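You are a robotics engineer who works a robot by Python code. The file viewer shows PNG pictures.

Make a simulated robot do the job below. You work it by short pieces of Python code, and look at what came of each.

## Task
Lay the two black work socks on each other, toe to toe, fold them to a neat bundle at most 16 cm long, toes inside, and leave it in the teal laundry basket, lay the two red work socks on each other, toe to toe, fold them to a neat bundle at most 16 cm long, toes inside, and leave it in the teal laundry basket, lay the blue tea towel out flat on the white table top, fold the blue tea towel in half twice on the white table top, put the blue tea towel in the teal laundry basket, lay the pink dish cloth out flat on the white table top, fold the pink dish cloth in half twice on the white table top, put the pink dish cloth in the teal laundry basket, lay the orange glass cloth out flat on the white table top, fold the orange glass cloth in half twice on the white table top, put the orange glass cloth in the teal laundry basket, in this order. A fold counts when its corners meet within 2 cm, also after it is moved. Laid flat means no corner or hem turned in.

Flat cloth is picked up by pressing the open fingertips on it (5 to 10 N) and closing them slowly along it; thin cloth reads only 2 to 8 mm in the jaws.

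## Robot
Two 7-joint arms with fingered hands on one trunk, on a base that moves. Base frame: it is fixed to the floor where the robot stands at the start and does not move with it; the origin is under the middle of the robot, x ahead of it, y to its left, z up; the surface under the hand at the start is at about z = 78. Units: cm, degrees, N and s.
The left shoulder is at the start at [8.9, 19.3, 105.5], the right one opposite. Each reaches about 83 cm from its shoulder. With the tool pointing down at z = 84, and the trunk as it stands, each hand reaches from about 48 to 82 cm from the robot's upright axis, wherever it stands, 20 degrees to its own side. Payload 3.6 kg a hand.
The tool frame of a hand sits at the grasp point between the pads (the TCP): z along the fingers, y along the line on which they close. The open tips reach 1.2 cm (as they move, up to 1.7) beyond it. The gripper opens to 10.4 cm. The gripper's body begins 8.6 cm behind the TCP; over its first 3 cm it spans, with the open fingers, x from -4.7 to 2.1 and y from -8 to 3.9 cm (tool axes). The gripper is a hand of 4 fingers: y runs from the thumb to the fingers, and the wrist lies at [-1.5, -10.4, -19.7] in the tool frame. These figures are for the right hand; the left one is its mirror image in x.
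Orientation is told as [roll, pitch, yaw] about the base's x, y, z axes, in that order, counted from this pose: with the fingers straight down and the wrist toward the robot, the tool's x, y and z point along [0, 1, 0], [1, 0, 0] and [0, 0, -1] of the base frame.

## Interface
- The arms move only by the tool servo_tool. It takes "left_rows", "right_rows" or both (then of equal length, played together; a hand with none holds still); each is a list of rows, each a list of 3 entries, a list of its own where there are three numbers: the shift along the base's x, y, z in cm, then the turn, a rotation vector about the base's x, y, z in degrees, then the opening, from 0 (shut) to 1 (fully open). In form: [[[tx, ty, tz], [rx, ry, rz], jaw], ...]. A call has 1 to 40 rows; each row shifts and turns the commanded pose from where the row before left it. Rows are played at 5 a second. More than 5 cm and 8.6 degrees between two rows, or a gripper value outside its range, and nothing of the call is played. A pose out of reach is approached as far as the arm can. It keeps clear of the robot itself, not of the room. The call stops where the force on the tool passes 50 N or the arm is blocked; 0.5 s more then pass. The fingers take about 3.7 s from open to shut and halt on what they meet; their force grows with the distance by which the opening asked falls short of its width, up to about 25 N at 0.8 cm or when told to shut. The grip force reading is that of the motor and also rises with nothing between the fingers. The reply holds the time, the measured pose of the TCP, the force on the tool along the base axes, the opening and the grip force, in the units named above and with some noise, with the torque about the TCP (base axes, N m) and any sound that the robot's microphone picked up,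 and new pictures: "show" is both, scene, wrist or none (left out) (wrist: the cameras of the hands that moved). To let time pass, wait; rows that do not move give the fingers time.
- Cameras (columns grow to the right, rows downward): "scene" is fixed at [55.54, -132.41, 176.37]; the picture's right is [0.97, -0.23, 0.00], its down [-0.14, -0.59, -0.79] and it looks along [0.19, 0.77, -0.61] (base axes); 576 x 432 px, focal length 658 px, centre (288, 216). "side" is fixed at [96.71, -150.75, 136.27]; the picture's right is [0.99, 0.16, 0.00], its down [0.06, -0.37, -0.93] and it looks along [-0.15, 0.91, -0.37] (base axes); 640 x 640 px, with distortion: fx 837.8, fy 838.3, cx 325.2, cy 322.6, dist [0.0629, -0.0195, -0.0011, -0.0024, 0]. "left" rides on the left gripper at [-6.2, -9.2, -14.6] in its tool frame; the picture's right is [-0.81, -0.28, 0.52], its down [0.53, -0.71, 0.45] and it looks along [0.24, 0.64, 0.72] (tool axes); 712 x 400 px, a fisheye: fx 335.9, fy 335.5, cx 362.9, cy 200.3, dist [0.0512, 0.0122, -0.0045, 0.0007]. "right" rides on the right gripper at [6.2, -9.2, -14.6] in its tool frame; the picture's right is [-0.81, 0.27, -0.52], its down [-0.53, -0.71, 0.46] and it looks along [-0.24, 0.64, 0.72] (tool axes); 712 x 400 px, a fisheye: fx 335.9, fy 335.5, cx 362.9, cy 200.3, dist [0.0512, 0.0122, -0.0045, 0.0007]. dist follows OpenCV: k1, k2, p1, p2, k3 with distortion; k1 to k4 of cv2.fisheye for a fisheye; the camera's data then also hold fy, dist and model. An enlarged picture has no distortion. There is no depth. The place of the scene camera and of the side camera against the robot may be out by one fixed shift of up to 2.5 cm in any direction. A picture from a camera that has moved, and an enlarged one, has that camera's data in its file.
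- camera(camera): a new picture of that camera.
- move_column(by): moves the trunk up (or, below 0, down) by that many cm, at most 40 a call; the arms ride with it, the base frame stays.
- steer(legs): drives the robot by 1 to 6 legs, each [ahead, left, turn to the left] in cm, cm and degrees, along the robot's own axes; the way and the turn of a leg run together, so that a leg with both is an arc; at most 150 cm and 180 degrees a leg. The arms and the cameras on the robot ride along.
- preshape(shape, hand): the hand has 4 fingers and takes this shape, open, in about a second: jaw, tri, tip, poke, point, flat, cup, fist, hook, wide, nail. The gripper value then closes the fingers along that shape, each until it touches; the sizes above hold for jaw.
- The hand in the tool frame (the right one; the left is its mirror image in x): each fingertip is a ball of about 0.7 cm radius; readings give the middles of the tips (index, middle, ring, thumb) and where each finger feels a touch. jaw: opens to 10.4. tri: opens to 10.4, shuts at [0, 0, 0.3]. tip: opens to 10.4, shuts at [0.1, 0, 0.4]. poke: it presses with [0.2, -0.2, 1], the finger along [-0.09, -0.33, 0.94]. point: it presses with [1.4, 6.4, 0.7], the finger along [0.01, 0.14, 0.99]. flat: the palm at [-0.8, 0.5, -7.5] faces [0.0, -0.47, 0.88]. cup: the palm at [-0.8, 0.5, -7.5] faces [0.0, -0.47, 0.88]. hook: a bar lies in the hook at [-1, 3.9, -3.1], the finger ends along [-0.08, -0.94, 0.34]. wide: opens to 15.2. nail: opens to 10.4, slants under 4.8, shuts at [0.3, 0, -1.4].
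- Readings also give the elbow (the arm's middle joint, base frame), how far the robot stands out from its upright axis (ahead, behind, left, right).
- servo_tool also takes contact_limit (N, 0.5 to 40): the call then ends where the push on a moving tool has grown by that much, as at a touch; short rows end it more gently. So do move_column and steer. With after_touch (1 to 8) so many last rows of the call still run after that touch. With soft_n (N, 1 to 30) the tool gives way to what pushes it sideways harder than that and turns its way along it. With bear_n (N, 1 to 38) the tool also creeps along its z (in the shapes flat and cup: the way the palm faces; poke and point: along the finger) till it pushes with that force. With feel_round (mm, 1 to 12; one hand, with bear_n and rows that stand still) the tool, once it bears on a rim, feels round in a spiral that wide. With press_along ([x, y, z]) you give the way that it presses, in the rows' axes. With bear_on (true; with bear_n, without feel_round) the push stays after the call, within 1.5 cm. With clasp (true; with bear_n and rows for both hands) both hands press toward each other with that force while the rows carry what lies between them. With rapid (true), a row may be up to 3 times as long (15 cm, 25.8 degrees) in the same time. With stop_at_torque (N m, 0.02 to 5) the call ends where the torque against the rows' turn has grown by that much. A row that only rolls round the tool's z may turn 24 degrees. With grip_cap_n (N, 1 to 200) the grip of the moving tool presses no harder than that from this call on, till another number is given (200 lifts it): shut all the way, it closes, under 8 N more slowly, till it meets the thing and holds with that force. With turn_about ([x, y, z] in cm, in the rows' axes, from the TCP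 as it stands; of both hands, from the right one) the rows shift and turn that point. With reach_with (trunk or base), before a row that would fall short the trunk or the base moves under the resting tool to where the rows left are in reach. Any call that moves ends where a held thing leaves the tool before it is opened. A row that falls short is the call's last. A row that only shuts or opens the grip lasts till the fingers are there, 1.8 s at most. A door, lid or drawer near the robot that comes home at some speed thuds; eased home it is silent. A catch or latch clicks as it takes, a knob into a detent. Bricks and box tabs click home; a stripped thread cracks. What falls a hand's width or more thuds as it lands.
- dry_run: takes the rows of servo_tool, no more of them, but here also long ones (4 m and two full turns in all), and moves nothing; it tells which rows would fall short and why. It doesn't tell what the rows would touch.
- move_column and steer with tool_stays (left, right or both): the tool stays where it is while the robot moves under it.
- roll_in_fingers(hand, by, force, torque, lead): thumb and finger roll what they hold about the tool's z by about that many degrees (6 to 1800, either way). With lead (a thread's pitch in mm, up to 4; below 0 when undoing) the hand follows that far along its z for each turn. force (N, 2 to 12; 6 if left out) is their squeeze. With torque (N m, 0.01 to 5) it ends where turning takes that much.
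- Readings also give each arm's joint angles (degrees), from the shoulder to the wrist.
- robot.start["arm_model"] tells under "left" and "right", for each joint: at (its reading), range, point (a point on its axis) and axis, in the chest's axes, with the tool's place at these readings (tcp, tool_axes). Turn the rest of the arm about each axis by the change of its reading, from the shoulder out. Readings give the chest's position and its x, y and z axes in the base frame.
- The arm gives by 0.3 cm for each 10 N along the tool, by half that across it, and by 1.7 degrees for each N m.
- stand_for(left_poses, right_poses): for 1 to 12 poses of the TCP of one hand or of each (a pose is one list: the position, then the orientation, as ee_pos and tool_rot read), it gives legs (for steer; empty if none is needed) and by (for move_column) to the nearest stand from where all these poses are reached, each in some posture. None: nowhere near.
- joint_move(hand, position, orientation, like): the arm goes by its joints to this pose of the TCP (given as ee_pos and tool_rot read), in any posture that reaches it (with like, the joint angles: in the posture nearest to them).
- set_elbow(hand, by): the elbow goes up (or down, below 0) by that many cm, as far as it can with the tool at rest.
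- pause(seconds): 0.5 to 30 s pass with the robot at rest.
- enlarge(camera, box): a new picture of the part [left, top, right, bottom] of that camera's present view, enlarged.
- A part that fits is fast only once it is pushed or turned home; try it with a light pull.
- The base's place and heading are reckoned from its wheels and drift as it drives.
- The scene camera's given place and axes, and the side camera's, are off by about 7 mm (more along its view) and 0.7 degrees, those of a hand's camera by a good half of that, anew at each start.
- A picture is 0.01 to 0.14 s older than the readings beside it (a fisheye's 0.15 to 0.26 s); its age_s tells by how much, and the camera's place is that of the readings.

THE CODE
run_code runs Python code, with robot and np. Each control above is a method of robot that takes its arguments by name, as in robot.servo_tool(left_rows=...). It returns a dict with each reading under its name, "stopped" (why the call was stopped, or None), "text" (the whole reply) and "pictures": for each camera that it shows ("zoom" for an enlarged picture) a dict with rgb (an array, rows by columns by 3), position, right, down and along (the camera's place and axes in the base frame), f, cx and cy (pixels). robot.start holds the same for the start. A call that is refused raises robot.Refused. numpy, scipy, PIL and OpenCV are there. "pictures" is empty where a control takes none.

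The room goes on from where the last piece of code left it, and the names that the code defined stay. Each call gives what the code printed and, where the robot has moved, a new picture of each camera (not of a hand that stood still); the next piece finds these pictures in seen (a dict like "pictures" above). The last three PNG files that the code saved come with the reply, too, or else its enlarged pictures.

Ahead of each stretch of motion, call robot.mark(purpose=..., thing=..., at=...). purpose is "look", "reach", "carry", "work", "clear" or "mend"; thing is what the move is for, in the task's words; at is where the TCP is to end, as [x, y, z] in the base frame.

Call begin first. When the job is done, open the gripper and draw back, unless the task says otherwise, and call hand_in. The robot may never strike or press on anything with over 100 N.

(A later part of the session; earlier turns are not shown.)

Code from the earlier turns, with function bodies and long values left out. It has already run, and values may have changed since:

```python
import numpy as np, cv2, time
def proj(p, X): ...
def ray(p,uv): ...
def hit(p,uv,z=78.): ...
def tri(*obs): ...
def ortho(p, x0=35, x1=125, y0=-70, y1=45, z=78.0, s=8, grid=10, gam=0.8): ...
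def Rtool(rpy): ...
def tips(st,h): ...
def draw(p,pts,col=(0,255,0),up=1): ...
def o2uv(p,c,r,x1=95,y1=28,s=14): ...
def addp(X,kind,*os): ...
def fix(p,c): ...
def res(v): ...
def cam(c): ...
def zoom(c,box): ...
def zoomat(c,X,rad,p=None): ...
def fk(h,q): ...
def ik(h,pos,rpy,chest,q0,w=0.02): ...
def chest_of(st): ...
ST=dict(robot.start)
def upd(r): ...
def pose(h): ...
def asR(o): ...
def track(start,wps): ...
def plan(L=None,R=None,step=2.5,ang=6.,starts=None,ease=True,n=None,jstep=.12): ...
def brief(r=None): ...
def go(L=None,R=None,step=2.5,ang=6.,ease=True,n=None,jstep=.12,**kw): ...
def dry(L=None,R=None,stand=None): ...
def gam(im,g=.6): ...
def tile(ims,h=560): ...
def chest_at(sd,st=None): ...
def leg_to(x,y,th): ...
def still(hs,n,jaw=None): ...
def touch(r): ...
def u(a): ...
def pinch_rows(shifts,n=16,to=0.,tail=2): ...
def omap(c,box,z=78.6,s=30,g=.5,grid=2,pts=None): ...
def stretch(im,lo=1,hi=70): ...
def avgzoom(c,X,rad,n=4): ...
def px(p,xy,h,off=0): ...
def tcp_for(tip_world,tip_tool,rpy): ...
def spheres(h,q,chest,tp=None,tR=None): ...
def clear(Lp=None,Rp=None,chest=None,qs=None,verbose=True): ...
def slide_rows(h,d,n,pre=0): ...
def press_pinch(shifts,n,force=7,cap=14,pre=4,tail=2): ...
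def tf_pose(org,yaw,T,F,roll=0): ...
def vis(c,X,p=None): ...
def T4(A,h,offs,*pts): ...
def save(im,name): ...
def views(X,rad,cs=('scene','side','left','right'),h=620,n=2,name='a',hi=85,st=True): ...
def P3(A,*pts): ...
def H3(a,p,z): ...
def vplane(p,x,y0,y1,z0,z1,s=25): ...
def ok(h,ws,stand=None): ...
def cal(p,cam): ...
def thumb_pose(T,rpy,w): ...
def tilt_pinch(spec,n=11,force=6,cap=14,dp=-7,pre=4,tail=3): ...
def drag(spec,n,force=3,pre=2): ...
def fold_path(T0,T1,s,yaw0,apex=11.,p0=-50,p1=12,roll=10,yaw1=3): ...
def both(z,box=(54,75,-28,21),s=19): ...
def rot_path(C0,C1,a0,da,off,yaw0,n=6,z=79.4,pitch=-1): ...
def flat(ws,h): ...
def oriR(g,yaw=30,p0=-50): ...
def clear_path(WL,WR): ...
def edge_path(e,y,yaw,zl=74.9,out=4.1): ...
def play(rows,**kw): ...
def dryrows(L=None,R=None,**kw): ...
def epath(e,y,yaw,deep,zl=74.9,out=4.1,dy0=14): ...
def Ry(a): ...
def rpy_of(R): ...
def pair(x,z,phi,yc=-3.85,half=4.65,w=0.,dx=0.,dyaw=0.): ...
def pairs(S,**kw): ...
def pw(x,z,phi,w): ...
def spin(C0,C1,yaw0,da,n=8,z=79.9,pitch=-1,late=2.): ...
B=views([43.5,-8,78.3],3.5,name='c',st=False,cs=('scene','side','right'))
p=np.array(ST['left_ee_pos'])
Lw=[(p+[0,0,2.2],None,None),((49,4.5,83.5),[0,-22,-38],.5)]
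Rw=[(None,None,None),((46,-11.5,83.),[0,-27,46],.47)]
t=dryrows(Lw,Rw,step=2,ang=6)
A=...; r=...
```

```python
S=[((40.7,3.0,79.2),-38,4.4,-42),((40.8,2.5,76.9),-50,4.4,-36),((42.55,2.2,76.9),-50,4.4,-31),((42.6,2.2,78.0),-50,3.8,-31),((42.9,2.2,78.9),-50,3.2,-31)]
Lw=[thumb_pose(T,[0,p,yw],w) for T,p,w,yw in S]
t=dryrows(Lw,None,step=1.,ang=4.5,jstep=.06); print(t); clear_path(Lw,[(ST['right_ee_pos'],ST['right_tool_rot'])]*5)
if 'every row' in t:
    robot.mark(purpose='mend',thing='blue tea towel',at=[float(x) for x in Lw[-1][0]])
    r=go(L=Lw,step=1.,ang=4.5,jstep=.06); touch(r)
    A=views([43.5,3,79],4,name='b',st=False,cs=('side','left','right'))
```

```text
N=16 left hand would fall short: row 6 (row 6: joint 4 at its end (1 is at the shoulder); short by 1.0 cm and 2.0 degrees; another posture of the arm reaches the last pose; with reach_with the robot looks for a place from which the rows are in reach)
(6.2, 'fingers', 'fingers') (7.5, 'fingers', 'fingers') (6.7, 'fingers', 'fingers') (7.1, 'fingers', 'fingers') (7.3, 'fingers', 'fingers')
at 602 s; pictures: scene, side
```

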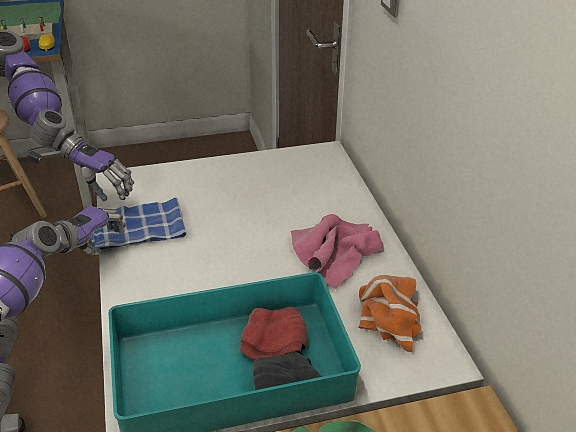

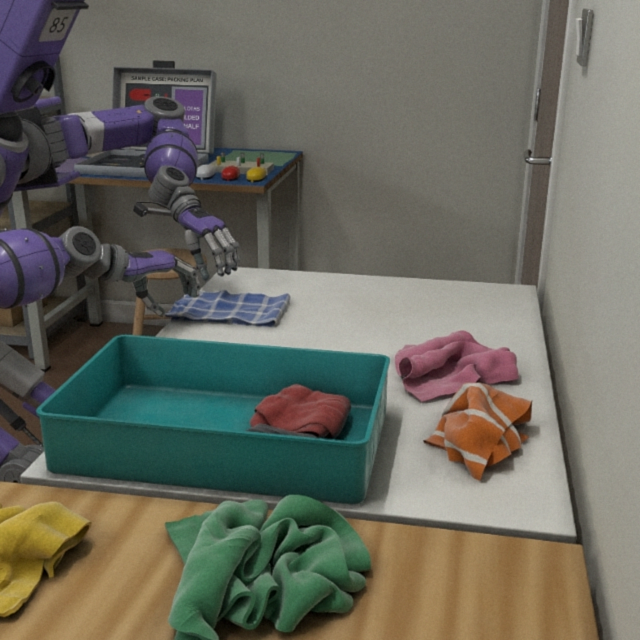

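```python
S=[((40.8,3.0,79.2),-36,4.4,-50),((40.8,2.5,76.9),-50,4.4,-42),((42.55,2.2,76.9),-50,4.4,-34),((42.6,2.2,78.0),-50,3.8,-33),((42.9,2.2,78.9),-50,3.2,-33)]
Lw=[thumb_pose(T,[0,p,yw],w) for T,p,w,yw in S]
t=dryrows(Lw,None,step=1.,ang=4.5,jstep=.06); print(t)
if 'every row' in t:
    robot.mark(purpose='mend',thing='blue tea towel',at=[float(x) for x in Lw[-1][0]])
    r=go(L=Lw,step=1.,ang=4.5,jstep=.06); touch(r)
    A=views([43.5,3,79],4,name='b',st=False,cs=('side','left','right'))
```

```text
N=17 every row is in reach
t=606.1 stopped=None
 L pos[43.95, 1.51, 80.81] rot[0.1, -50.0, -33.3] F[-0.1, 0.2, -0.2] w=3.29 gf=0.1 elbow[22.6, 42.0, 94.3]
 R pos[46.04, -11.51, 83.05] rot[0.4, -27.0, 45.5] F[-0.5, -1.2, 0.9] w=4.99 gf=0.0 elbow[19.8, -50.6, 97.4]
   left_fingertips: [[-0.55, 2.29, 0.46], [1.13, 2.48, 0.43], [2.63, 2.13, 0.03], [0.04, -2.41, 0.3]]
   right_fingertips: [[0.55, 3.23, 0.42], [-1.03, 3.2, 0.48], [-2.79, 3.3, 0.0], [0.02, -3.25, 0.34]]
at 606 s; pictures: scene, left, side, b.png
```

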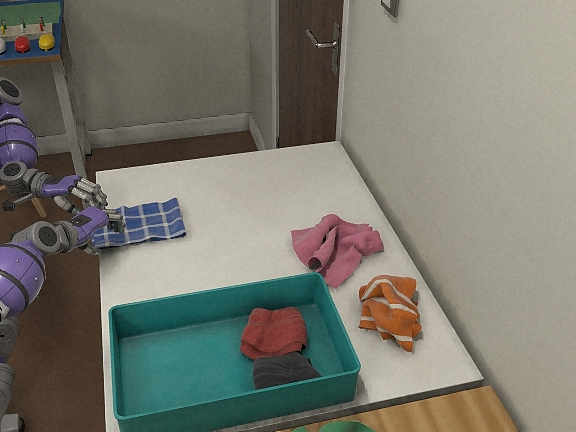

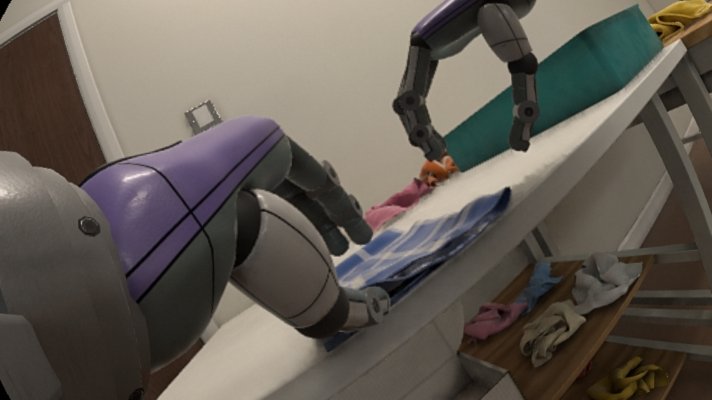

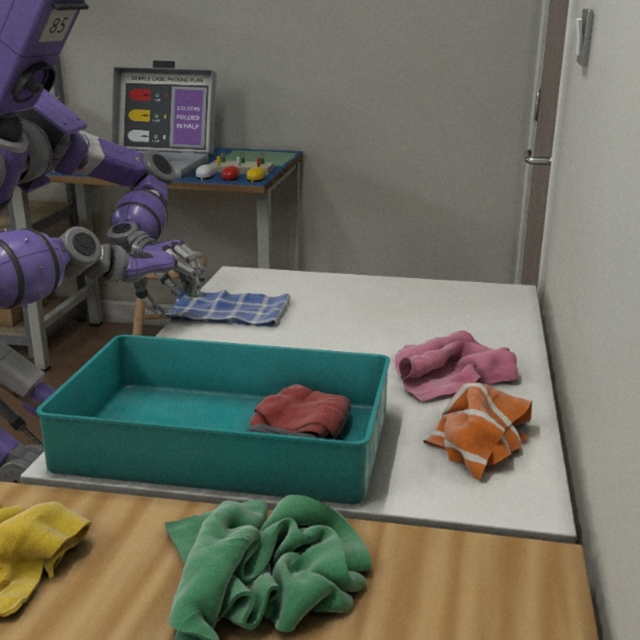

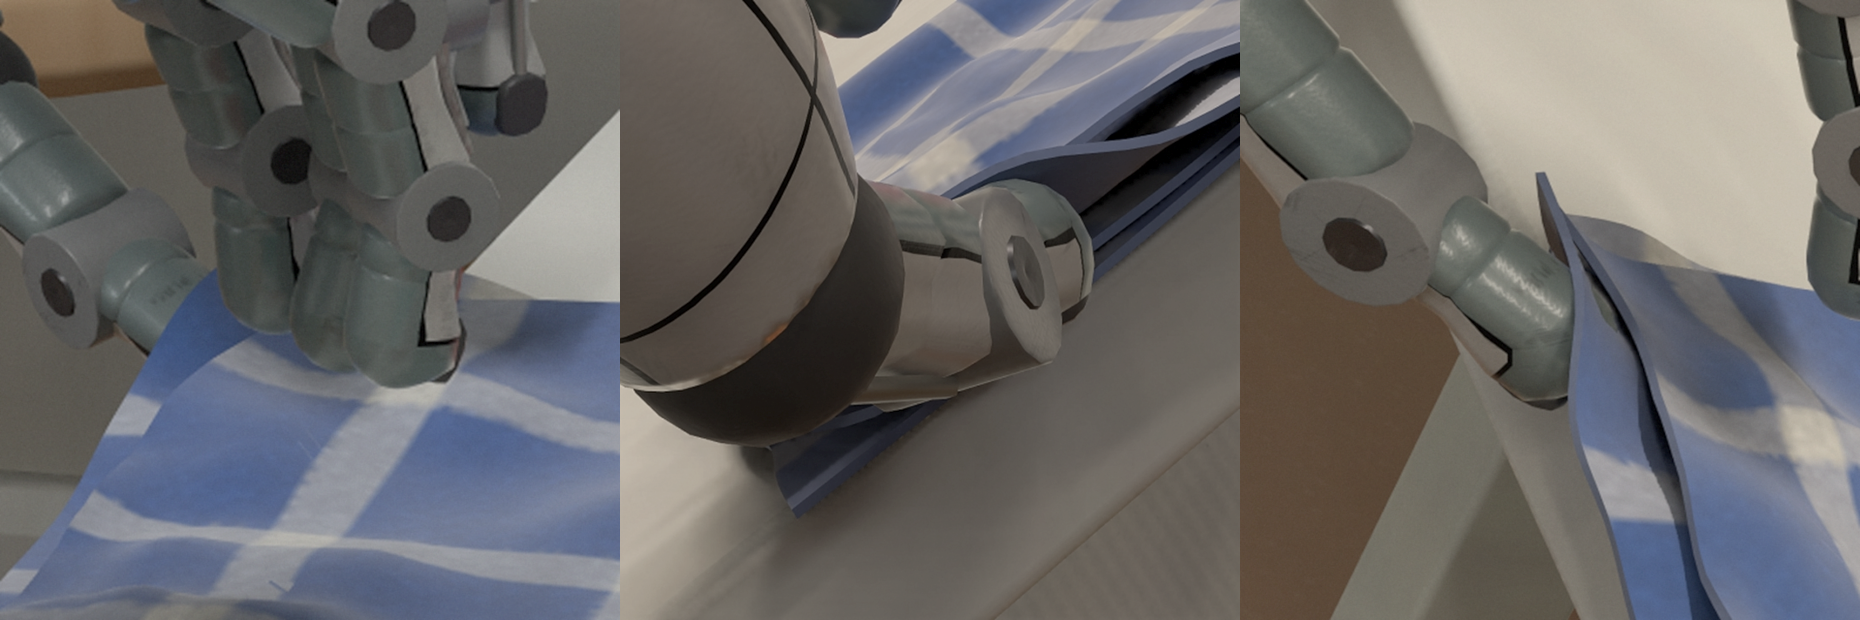

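```python
Lw=[thumb_pose((43.6,2.2,79.3),[0,-50,-33],2.6),thumb_pose((43.7,2.2,79.4),[0,-48,-33],0.)]
t=dryrows(Lw,None,step=.5,jstep=.05,ease=False); print(t)
r=go(L=Lw,step=.5,jstep=.05,ease=False,grip_cap_n=8); r=play(still(['left'],3)); brief(); touch(r)
A=views([44,3,79],4,name='b',st=False,cs=('scene','side','left','right'))
```

```text
N=7 every row is in reach
t=608.3 stopped=None
 L pos[44.01, 2.02, 80.17] rot[-0.1, -48.2, -32.7] F[0.1, 0.2, -0.1] w=0.0 gf=0.1 elbow[22.4, 42.2, 94.5]
 R pos[46.03, -11.51, 83.05] rot[0.4, -27.0, 45.5] F[-0.5, -1.3, 0.9] w=4.99 gf=0.1 elbow[19.8, -50.6, 97.4]
t=609.2 stopped=None
 L pos[44.0, 2.01, 80.16] rot[0.0, -48.2, -32.7] F[0.2, 0.2, 0.1] w=0.0 gf=7.5 elbow[22.4, 42.2, 94.5]
 R pos[46.03, -11.51, 83.05] rot[0.4, -27.0, 45.5] F[-0.5, -1.1, 1.0] w=4.99 gf=0.1 elbow[19.8, -50.6, 97.4]
   left_fingertips: [[-0.69, 0.09, 0.33], [1.15, 0.29, 0.38], [2.72, -0.03, 0.07], [0.11, -0.9, 0.43]]
   right_fingertips: [[0.55, 3.23, 0.42], [-1.03, 3.2, 0.48], [-2.79, 3.3, 0.0], [0.02, -3.25, 0.34]]
at 609 s; pictures: scene, left, side, b.png
```

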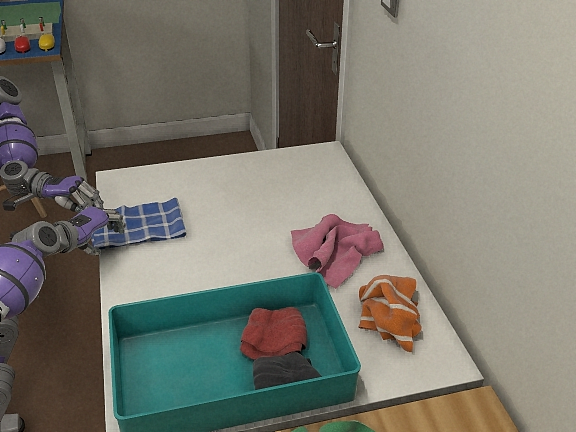

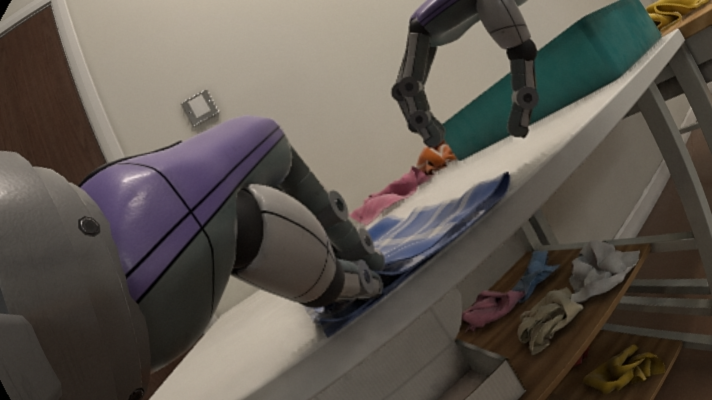

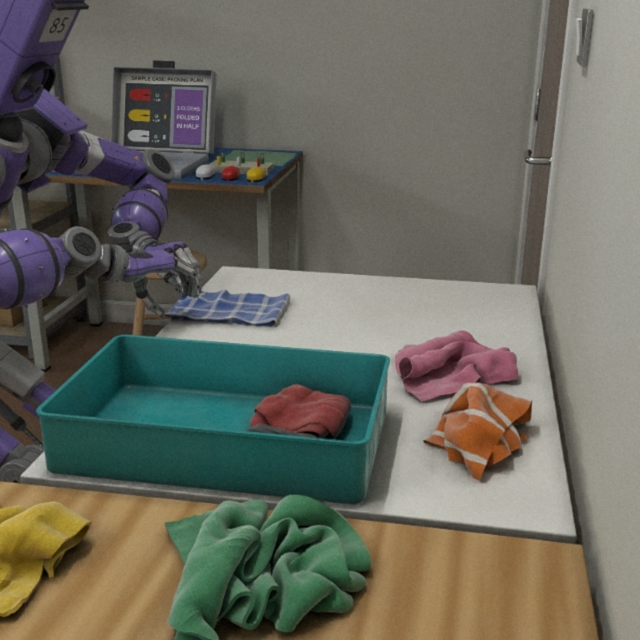

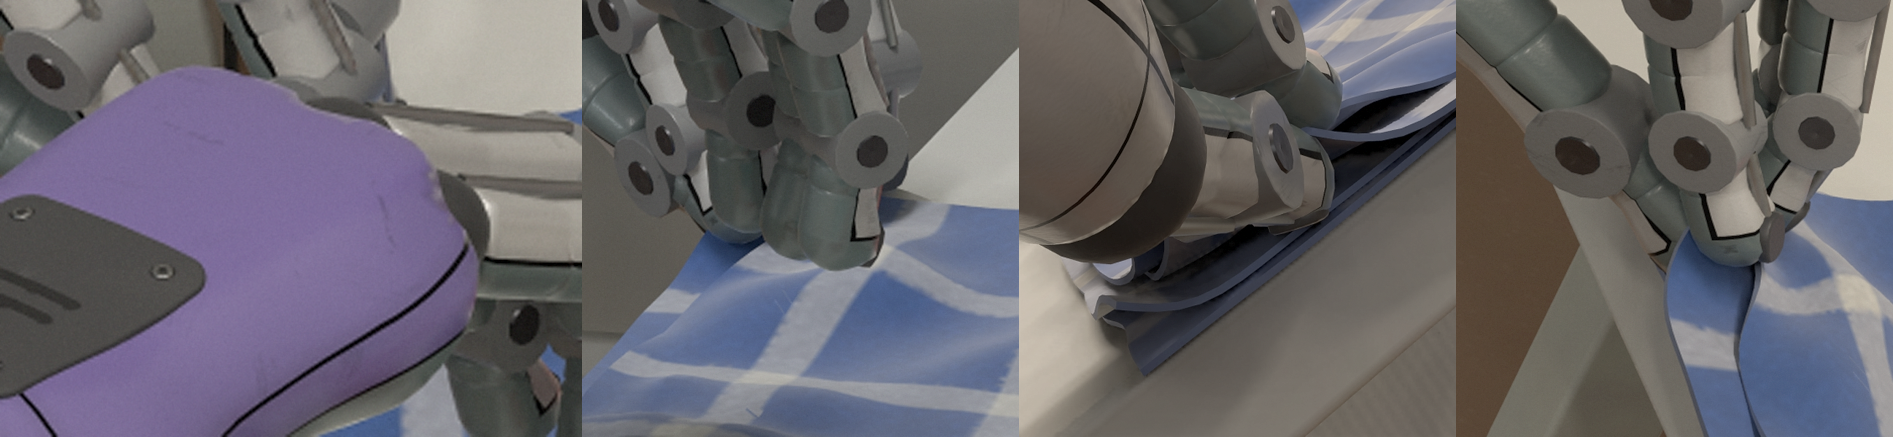

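```python
p=np.array(ST['left_ee_pos'])
r=go(L=[(p+[.3,.5,.7],None,0.),(p+[1.0,1.35,.3],None,0.)],step=.45); touch(r)
A=views([44.5,2,79],6,name='b',st=False,cs=('side','left','right'))
```

```text
t=610.9 stopped=None
 L pos[44.95, 3.34, 80.48] rot[-0.1, -48.2, -32.7] F[0.0, 0.2, 0.1] w=0.0 gf=8.2 elbow[21.6, 43.0, 95.5]
 R pos[46.04, -11.51, 83.05] rot[0.4, -27.0, 45.5] F[-0.5, -1.2, 0.9] w=4.99 gf=0.1 elbow[19.8, -50.6, 97.4]
   left_fingertips: [[-0.69, 0.09, 0.33], [1.15, 0.29, 0.38], [2.72, -0.03, 0.07], [0.11, -0.9, 0.43]]
   right_fingertips: [[0.55, 3.23, 0.42], [-1.03, 3.2, 0.48], [-2.79, 3.3, 0.0], [0.02, -3.25, 0.34]]
at 611 s; pictures: scene, left, side, b.png
```

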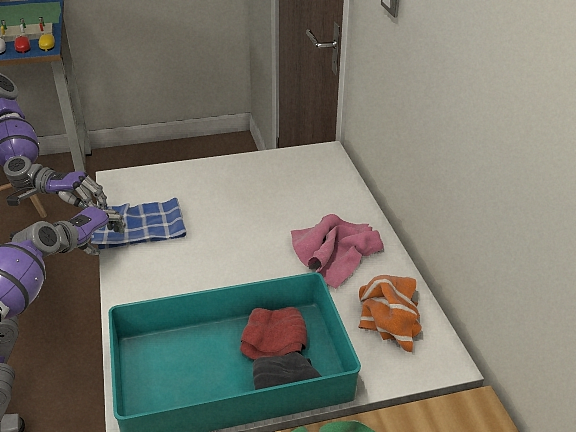

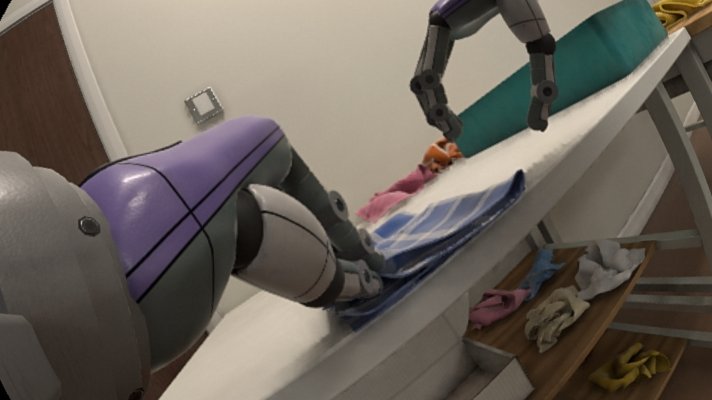

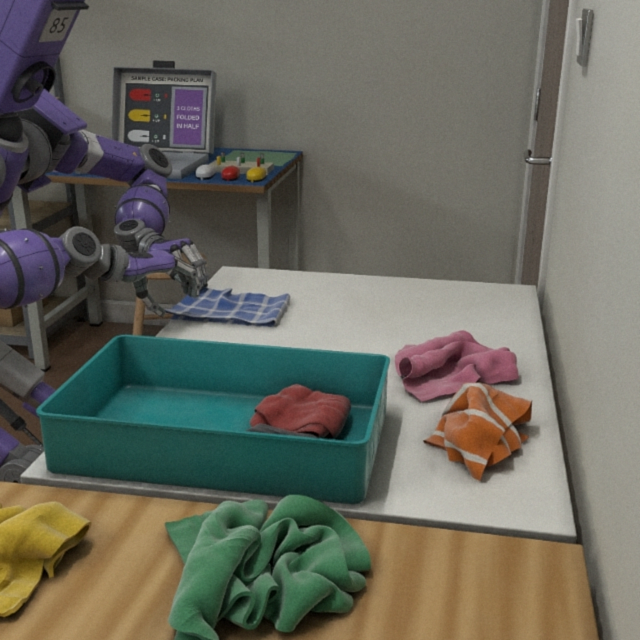

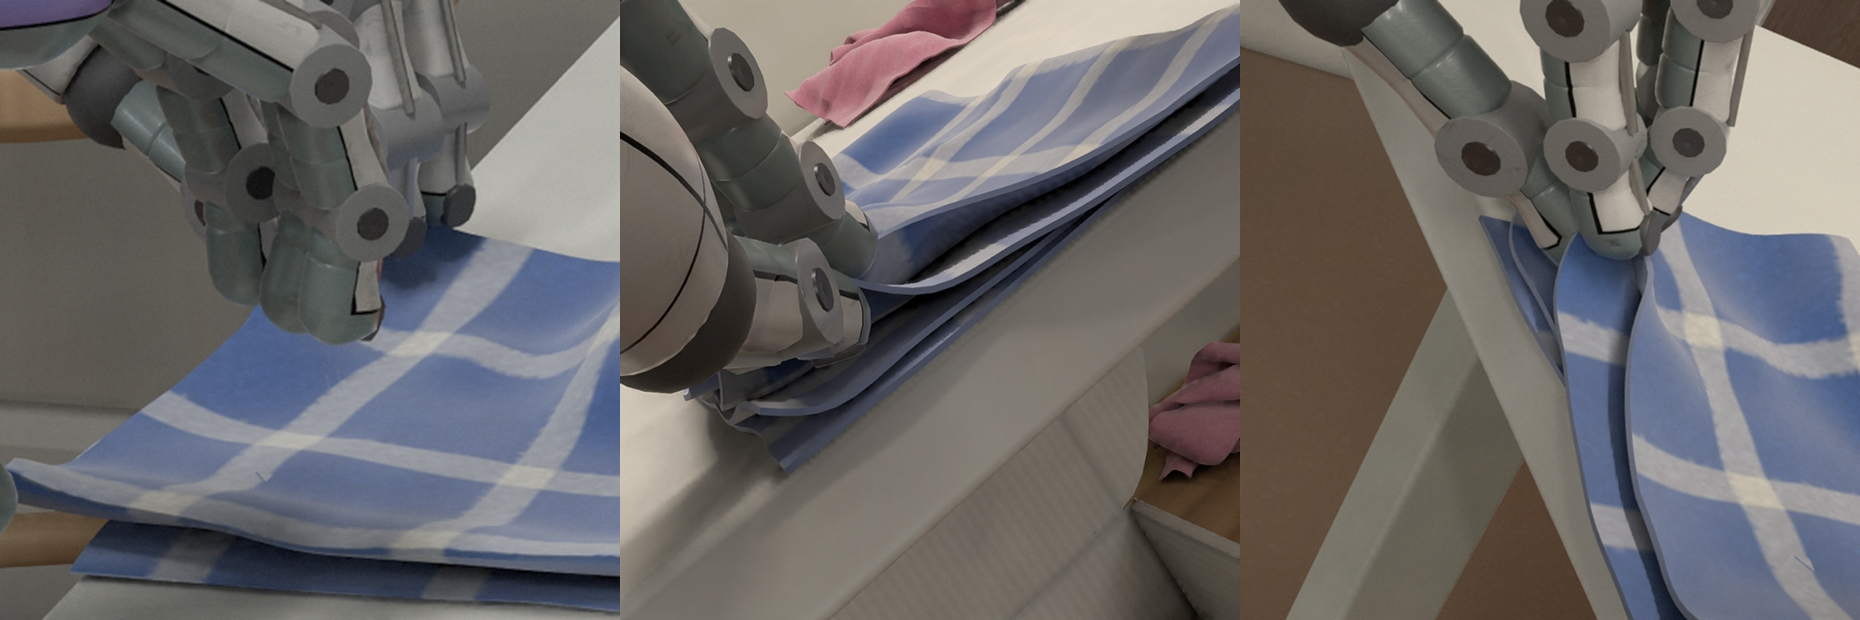

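```python
T=tips(ST,'left')[3]; print(T)
Lw=[thumb_pose(T+[0,0,-.2],[0,-48,-33],1.8),thumb_pose(T+[-2.2,.3,-.3],[0,-44,-42],2.6),thumb_pose(T+[-1.8,.8,2.2],[0,-25,-46],3.5),((50,2,84),[0,-8,-45],.55)]
t=dryrows(Lw,None,step=1.,ang=6,jstep=.07); print(t); clear_path(Lw,[(ST['right_ee_pos'],ST['right_tool_rot'])]*5)
if 'every row' in t:
    r=go(L=Lw,step=1.,ang=6,jstep=.07); touch(r)
    A=views([43.7,4.5,78.5],3.5,name='b',st=False)
    B=views([43.5,-8,78.5],3.5,name='c',st=False)
```

```text
[44.77408631  3.58275982 79.52233511]
N=15 every row is in reach
(7.9, 'fingers', 'fingers') (8.2, 'fingers', 'fingers') (5.9, 'fingers', 'fingers') (5.6, 'fingers', 'fingers') 
t=614.5 stopped=None
 L pos[50.07, 2.01, 84.06] rot[0.2, -7.6, -45.1] F[-0.4, 0.2, 0.0] w=5.56 gf=0.0 elbow[31.4, 37.0, 112.9]
 R pos[46.04, -11.52, 83.06] rot[0.4, -27.0, 45.6] F[-0.7, -1.2, 1.1] w=4.99 gf=0.1 elbow[19.9, -50.7, 97.3]
   left_fingertips: [[-0.58, 3.57, 0.32], [1.18, 3.61, 0.46], [2.75, 3.58, 0.04], [0.1, -3.56, 0.29]]
   right_fingertips: [[0.55, 3.23, 0.42], [-1.03, 3.2, 0.48], [-2.79, 3.3, 0.0], [0.02, -3.25, 0.34]]
at 615 s; pictures: scene, left, side, b.png, c.png
```

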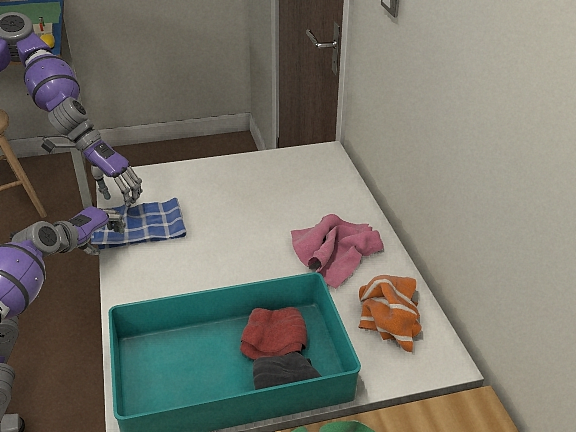

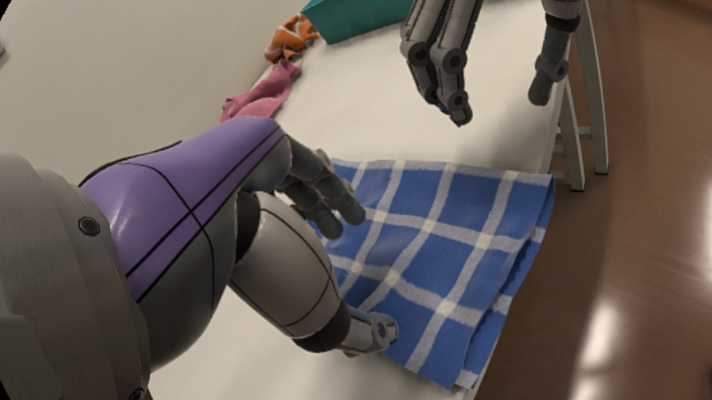

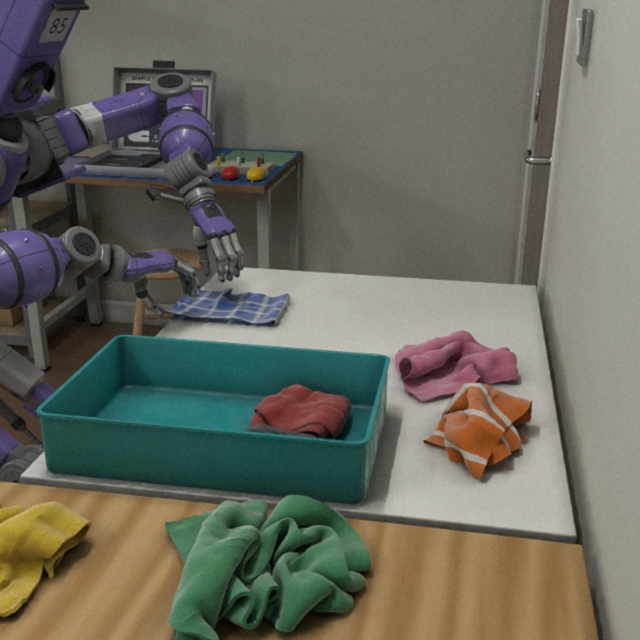

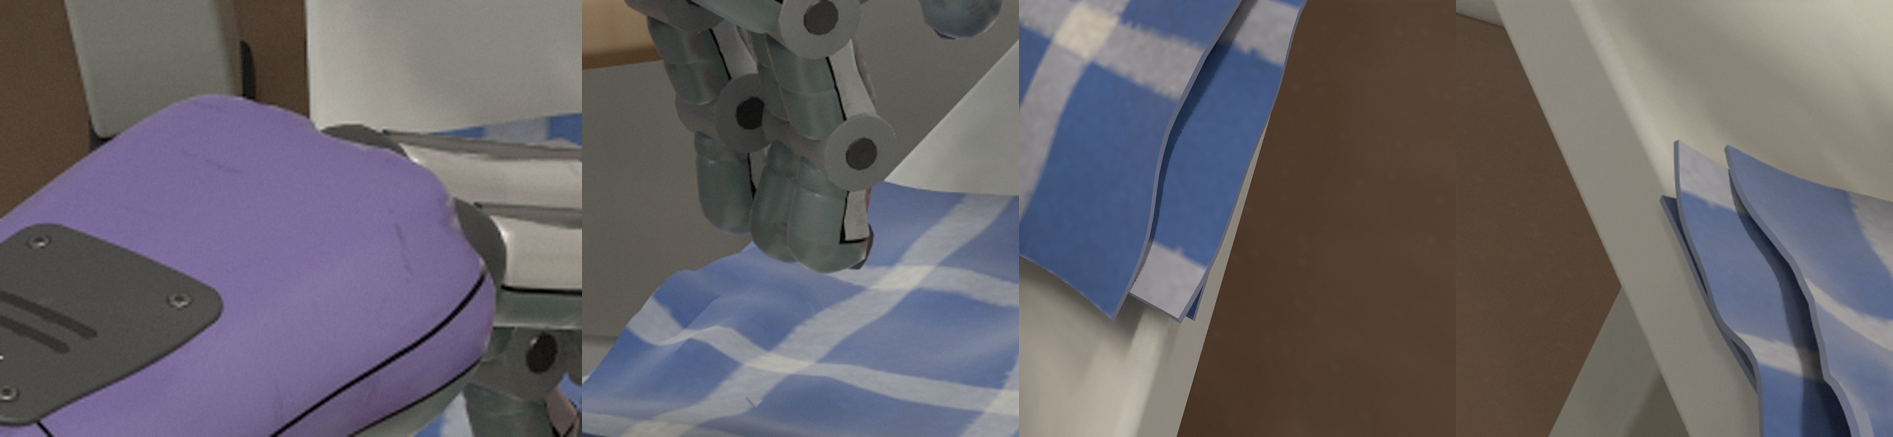

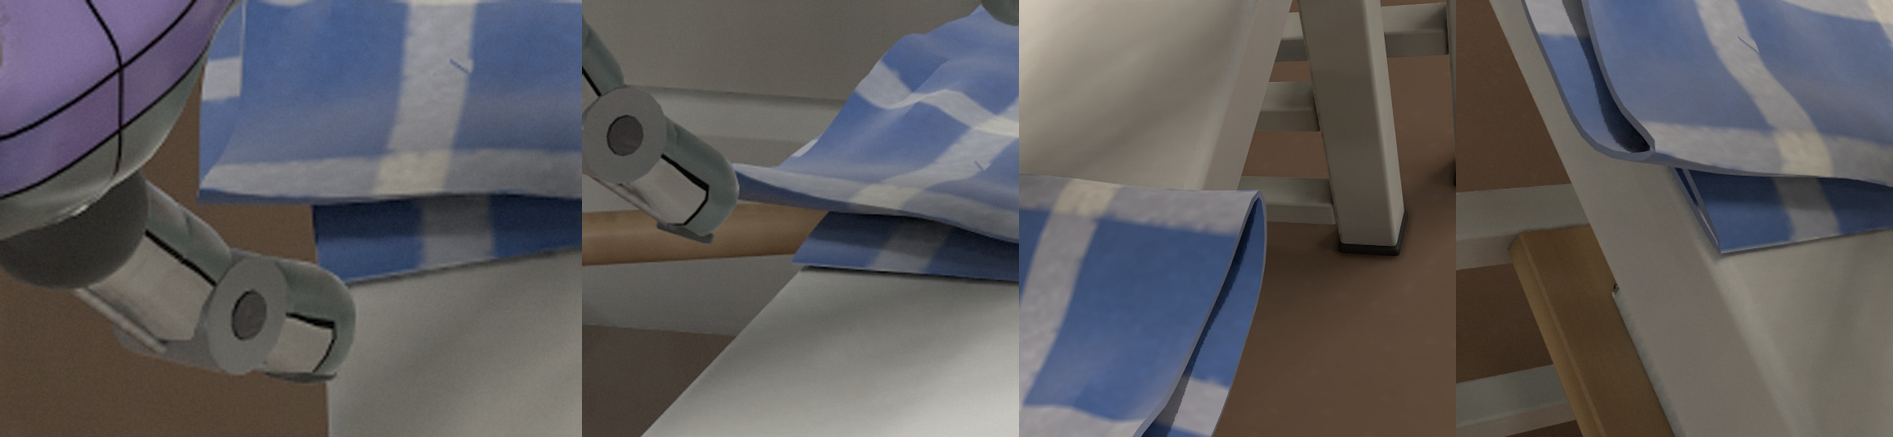

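```python
for n_,a,b in (('L1',(1195,319),(1662,198)),('L3',(1180,320),(1677,142)),('L4',(1115,317),(1728,147))): print(n_,P3(A,None,None,a,b))
print('crease bottom',P3(B,(317,283),(793,262),None,(1721,252)),'top',P3(B,(198,194),None,(1260,192),(1652,156)))
D=views([53,-2,78.5],13,name='c',st=False)
```

```text
L1 (array([43.69,  5.63, 78.  ]), [0.07, 0.07])
L3 (array([43.57,  5.73, 79.05]), [0.07, 0.07])
L4 (array([44.59,  6.16, 78.96]), [0.06, 0.06])
crease bottom (array([43.71, -8.92, 78.06]), [0.09, 0.04, 0.1]) top (array([42.4 , -7.91, 79.24]), [0.16, 0.14, 0.09])
at 615 s; pictures: c.png
```

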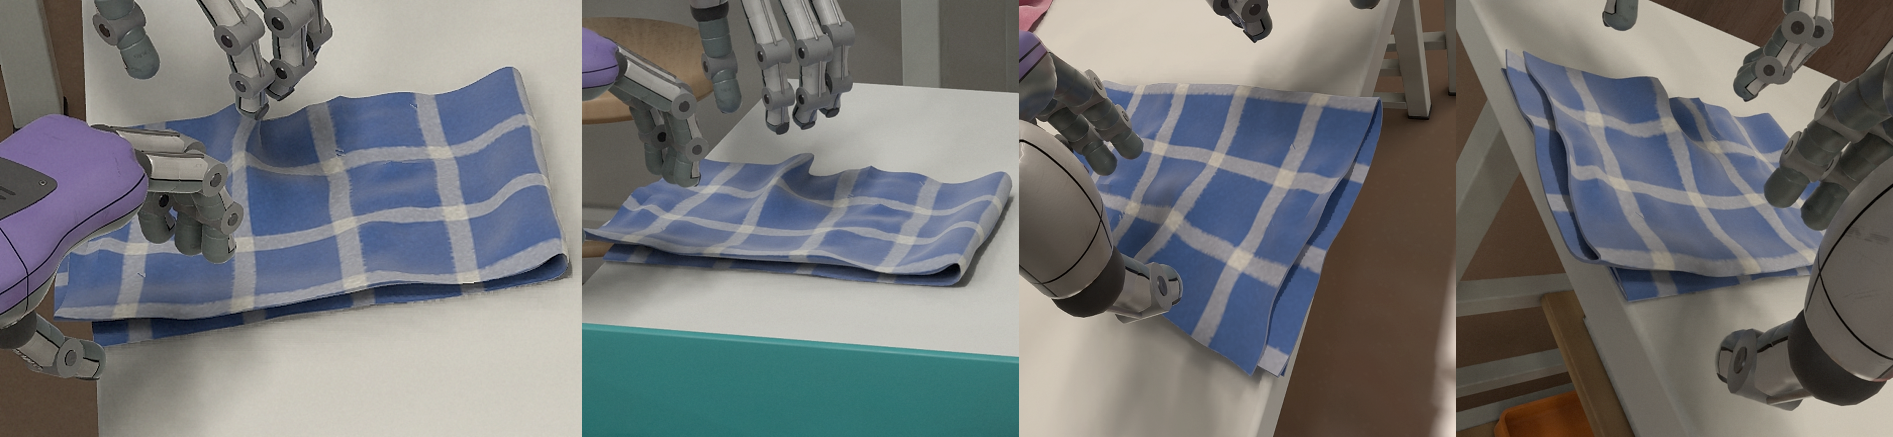

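```python
S=[((40.9,-8.0,79.3),-36,4.4,50),((40.9,-6.9,77.2),-50,4.4,42),((42.8,-6.2,77.2),-50,4.4,34),((42.8,-6.2,78.3),-50,3.8,33),((43.3,-6.2,79.1),-50,3.0,33)]
Rw=[thumb_pose(T,[0,p,yw],w) for T,p,w,yw in S]
t=dryrows(None,Rw,step=1.,ang=4.5,jstep=.06); print(t); clear_path([(ST['left_ee_pos'],ST['left_tool_rot'])]*5,Rw)
if 'every row' in t:
    robot.mark(purpose='mend',thing='blue tea towel',at=[float(x) for x in Rw[-1][0]])
    r=go(R=Rw,step=1.,ang=4.5,jstep=.06); touch(r)
    A=views([43.5,-6.5,79],4,name='b',st=False)
```

```text
N=17 every row is in reach
(4.7, 'fingers', 'fingers') (5.9, 'fingers', 'fingers') (3.8, 'fingers', 'fingers') (4.0, 'fingers', 'fingers') (3.9, 'fingers', 'fingers') 
t=618.4 stopped=None
 L pos[50.04, 2.03, 84.03] rot[0.1, -7.7, -45.1] F[-0.3, 0.1, 0.1] w=5.56 gf=0.0 elbow[31.4, 37.0, 112.9]
 R pos[44.31, -5.51, 80.93] rot[0.0, -49.9, 33.2] F[-2.1, -1.5, 2.0] w=3.13 gf=0.0 elbow[11.0, -42.6, 81.7]
   left_fingertips: [[-0.58, 3.57, 0.32], [1.18, 3.61, 0.46], [2.75, 3.58, 0.04], [0.1, -3.56, 0.29]]
   right_fingertips: [[0.57, 2.21, 0.33], [-1.07, 2.31, 0.45], [-2.69, 2.1, 0.08], [-0.01, -2.22, 0.28]]
at 618 s; pictures: scene, right, side, b.png
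```

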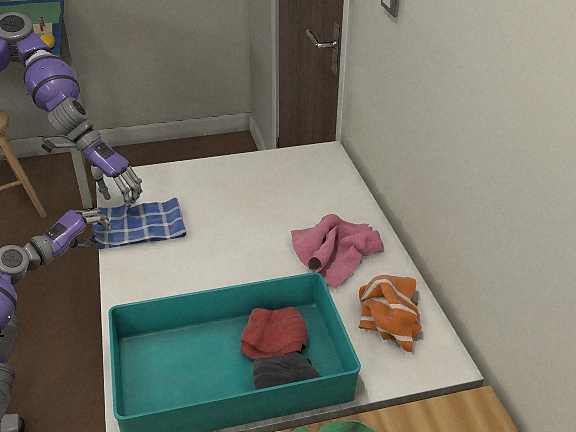

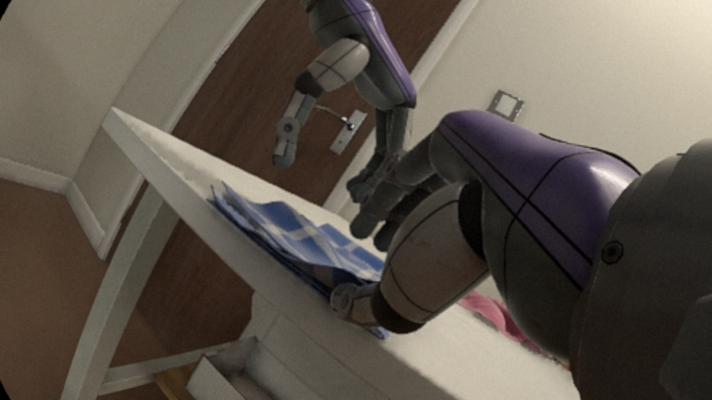

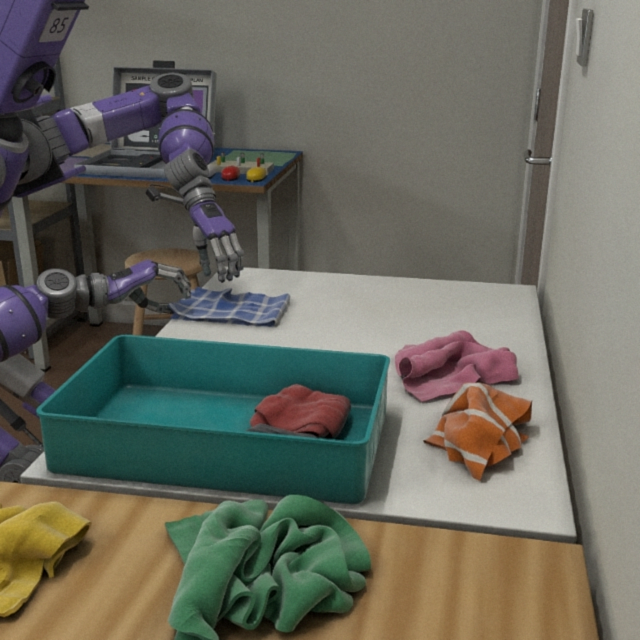

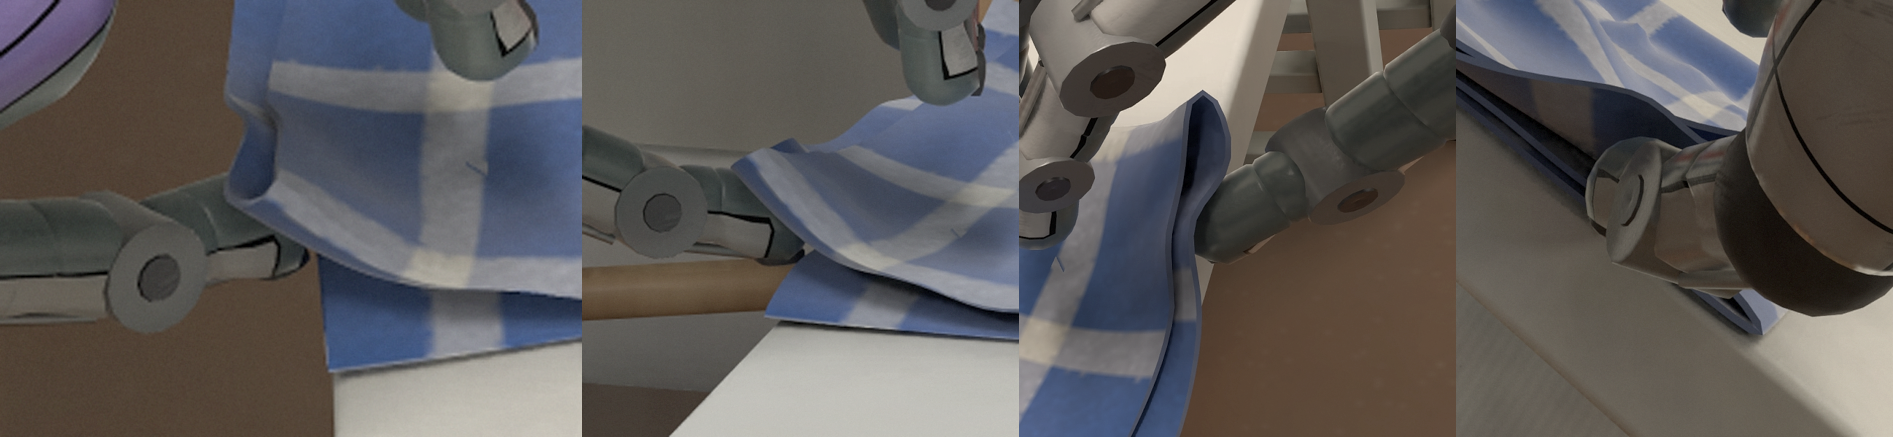

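```python
Rw=[thumb_pose((43.7,-6.2,79.3),[0,-50,33],2.4),thumb_pose((43.8,-6.2,79.4),[0,-48,33],0.)]
r=go(R=Rw,step=.5,jstep=.05,ease=False,grip_cap_n=8); r=play(still(['right'],3)); brief()
p=np.array(ST['right_ee_pos'])
r=go(R=[(p+[.3,-.3,.5],None,0.),(p+[.9,-.8,.2],None,0.)],step=.45); touch(r)
T=tips(ST,'right')[3]
Rw=[thumb_pose(T+[0,0,-.1],[0,-48,33],1.8),thumb_pose(T+[-2.4,-.5,-.2],[0,-44,42],2.6),thumb_pose(T+[-2.4,-3,1.2],[0,-30,48],4.)]
t=dryrows(None,Rw,step=1.,ang=6,jstep=.07); print(t)
if 'every row' in t:
    r=go(R=Rw,step=1.,ang=6,jstep=.07); touch(r)
    A=views([43.7,4.5,78.5],3.5,name='b',st=False)
    B=views([43.5,-8,78.5],3.5,name='c',st=False)
```

```text
t=620.1 stopped=None
 L pos[50.04, 2.03, 84.03] rot[0.1, -7.7, -45.1] F[-0.2, 0.3, 0.1] w=5.56 gf=0.1 elbow[31.4, 37.0, 112.9]
 R pos[44.1, -6.05, 80.2] rot[-0.3, -48.3, 33.0] F[-2.2, -1.8, 1.9] w=0.07 gf=0.0 elbow[10.8, -43.0, 82.1]
t=621.0 stopped=None
 L pos[50.03, 2.03, 84.03] rot[0.1, -7.7, -45.1] F[-0.2, 0.2, 0.1] w=5.56 gf=0.1 elbow[31.4, 37.0, 112.9]
 R pos[44.09, -6.04, 80.21] rot[-0.2, -48.3, 33.0] F[-2.2, -1.8, 2.4] w=0.0 gf=8.2 elbow[10.8, -43.0, 82.1]
t=622.3 stopped=None
 L pos[50.04, 2.03, 84.03] rot[0.1, -7.7, -45.1] F[-0.1, 0.2, 0.1] w=5.56 gf=0.0 elbow[31.4, 37.0, 112.9]
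 R pos[44.97, -6.85, 80.33] rot[-0.3, -48.3, 33.1] F[-2.2, -1.6, 2.1] w=0.0 gf=7.6 elbow[11.2, -43.6, 82.6]
   left_fingertips: [[-0.58, 3.57, 0.32], [1.18, 3.61, 0.46], [2.75, 3.58, 0.04], [0.1, -3.56, 0.29]]
   right_fingertips: [[0.59, 0.4, 0.39], [-1.08, 0.38, 0.52], [-2.79, -0.01, 0.01], [-0.01, -0.93, 0.4]]
N=9 every row is in reach
t=624.6 stopped=None
 L pos[50.03, 2.03, 84.03] rot[0.1, -7.7, -45.1] F[-0.2, 0.2, 0.1] w=5.56 gf=0.1 elbow[31.4, 37.0, 112.9]
 R pos[43.78, -8.36, 82.22] rot[0.1, -29.7, 48.0] F[-0.7, -1.2, 0.7] w=4.03 gf=0.1 elbow[19.8, -49.5, 94.2]
   left_fingertips: [[-0.58, 3.57, 0.32], [1.18, 3.61, 0.46], [2.75, 3.58, 0.04], [0.1, -3.56, 0.29]]
   right_fingertips: [[0.58, 2.72, 0.4], [-1.15, 2.67, 0.39], [-2.85, 2.69, -0.05], [-0.01, -2.85, 0.23]]
at 625 s; pictures: scene, right, side, b.png, c.png
```

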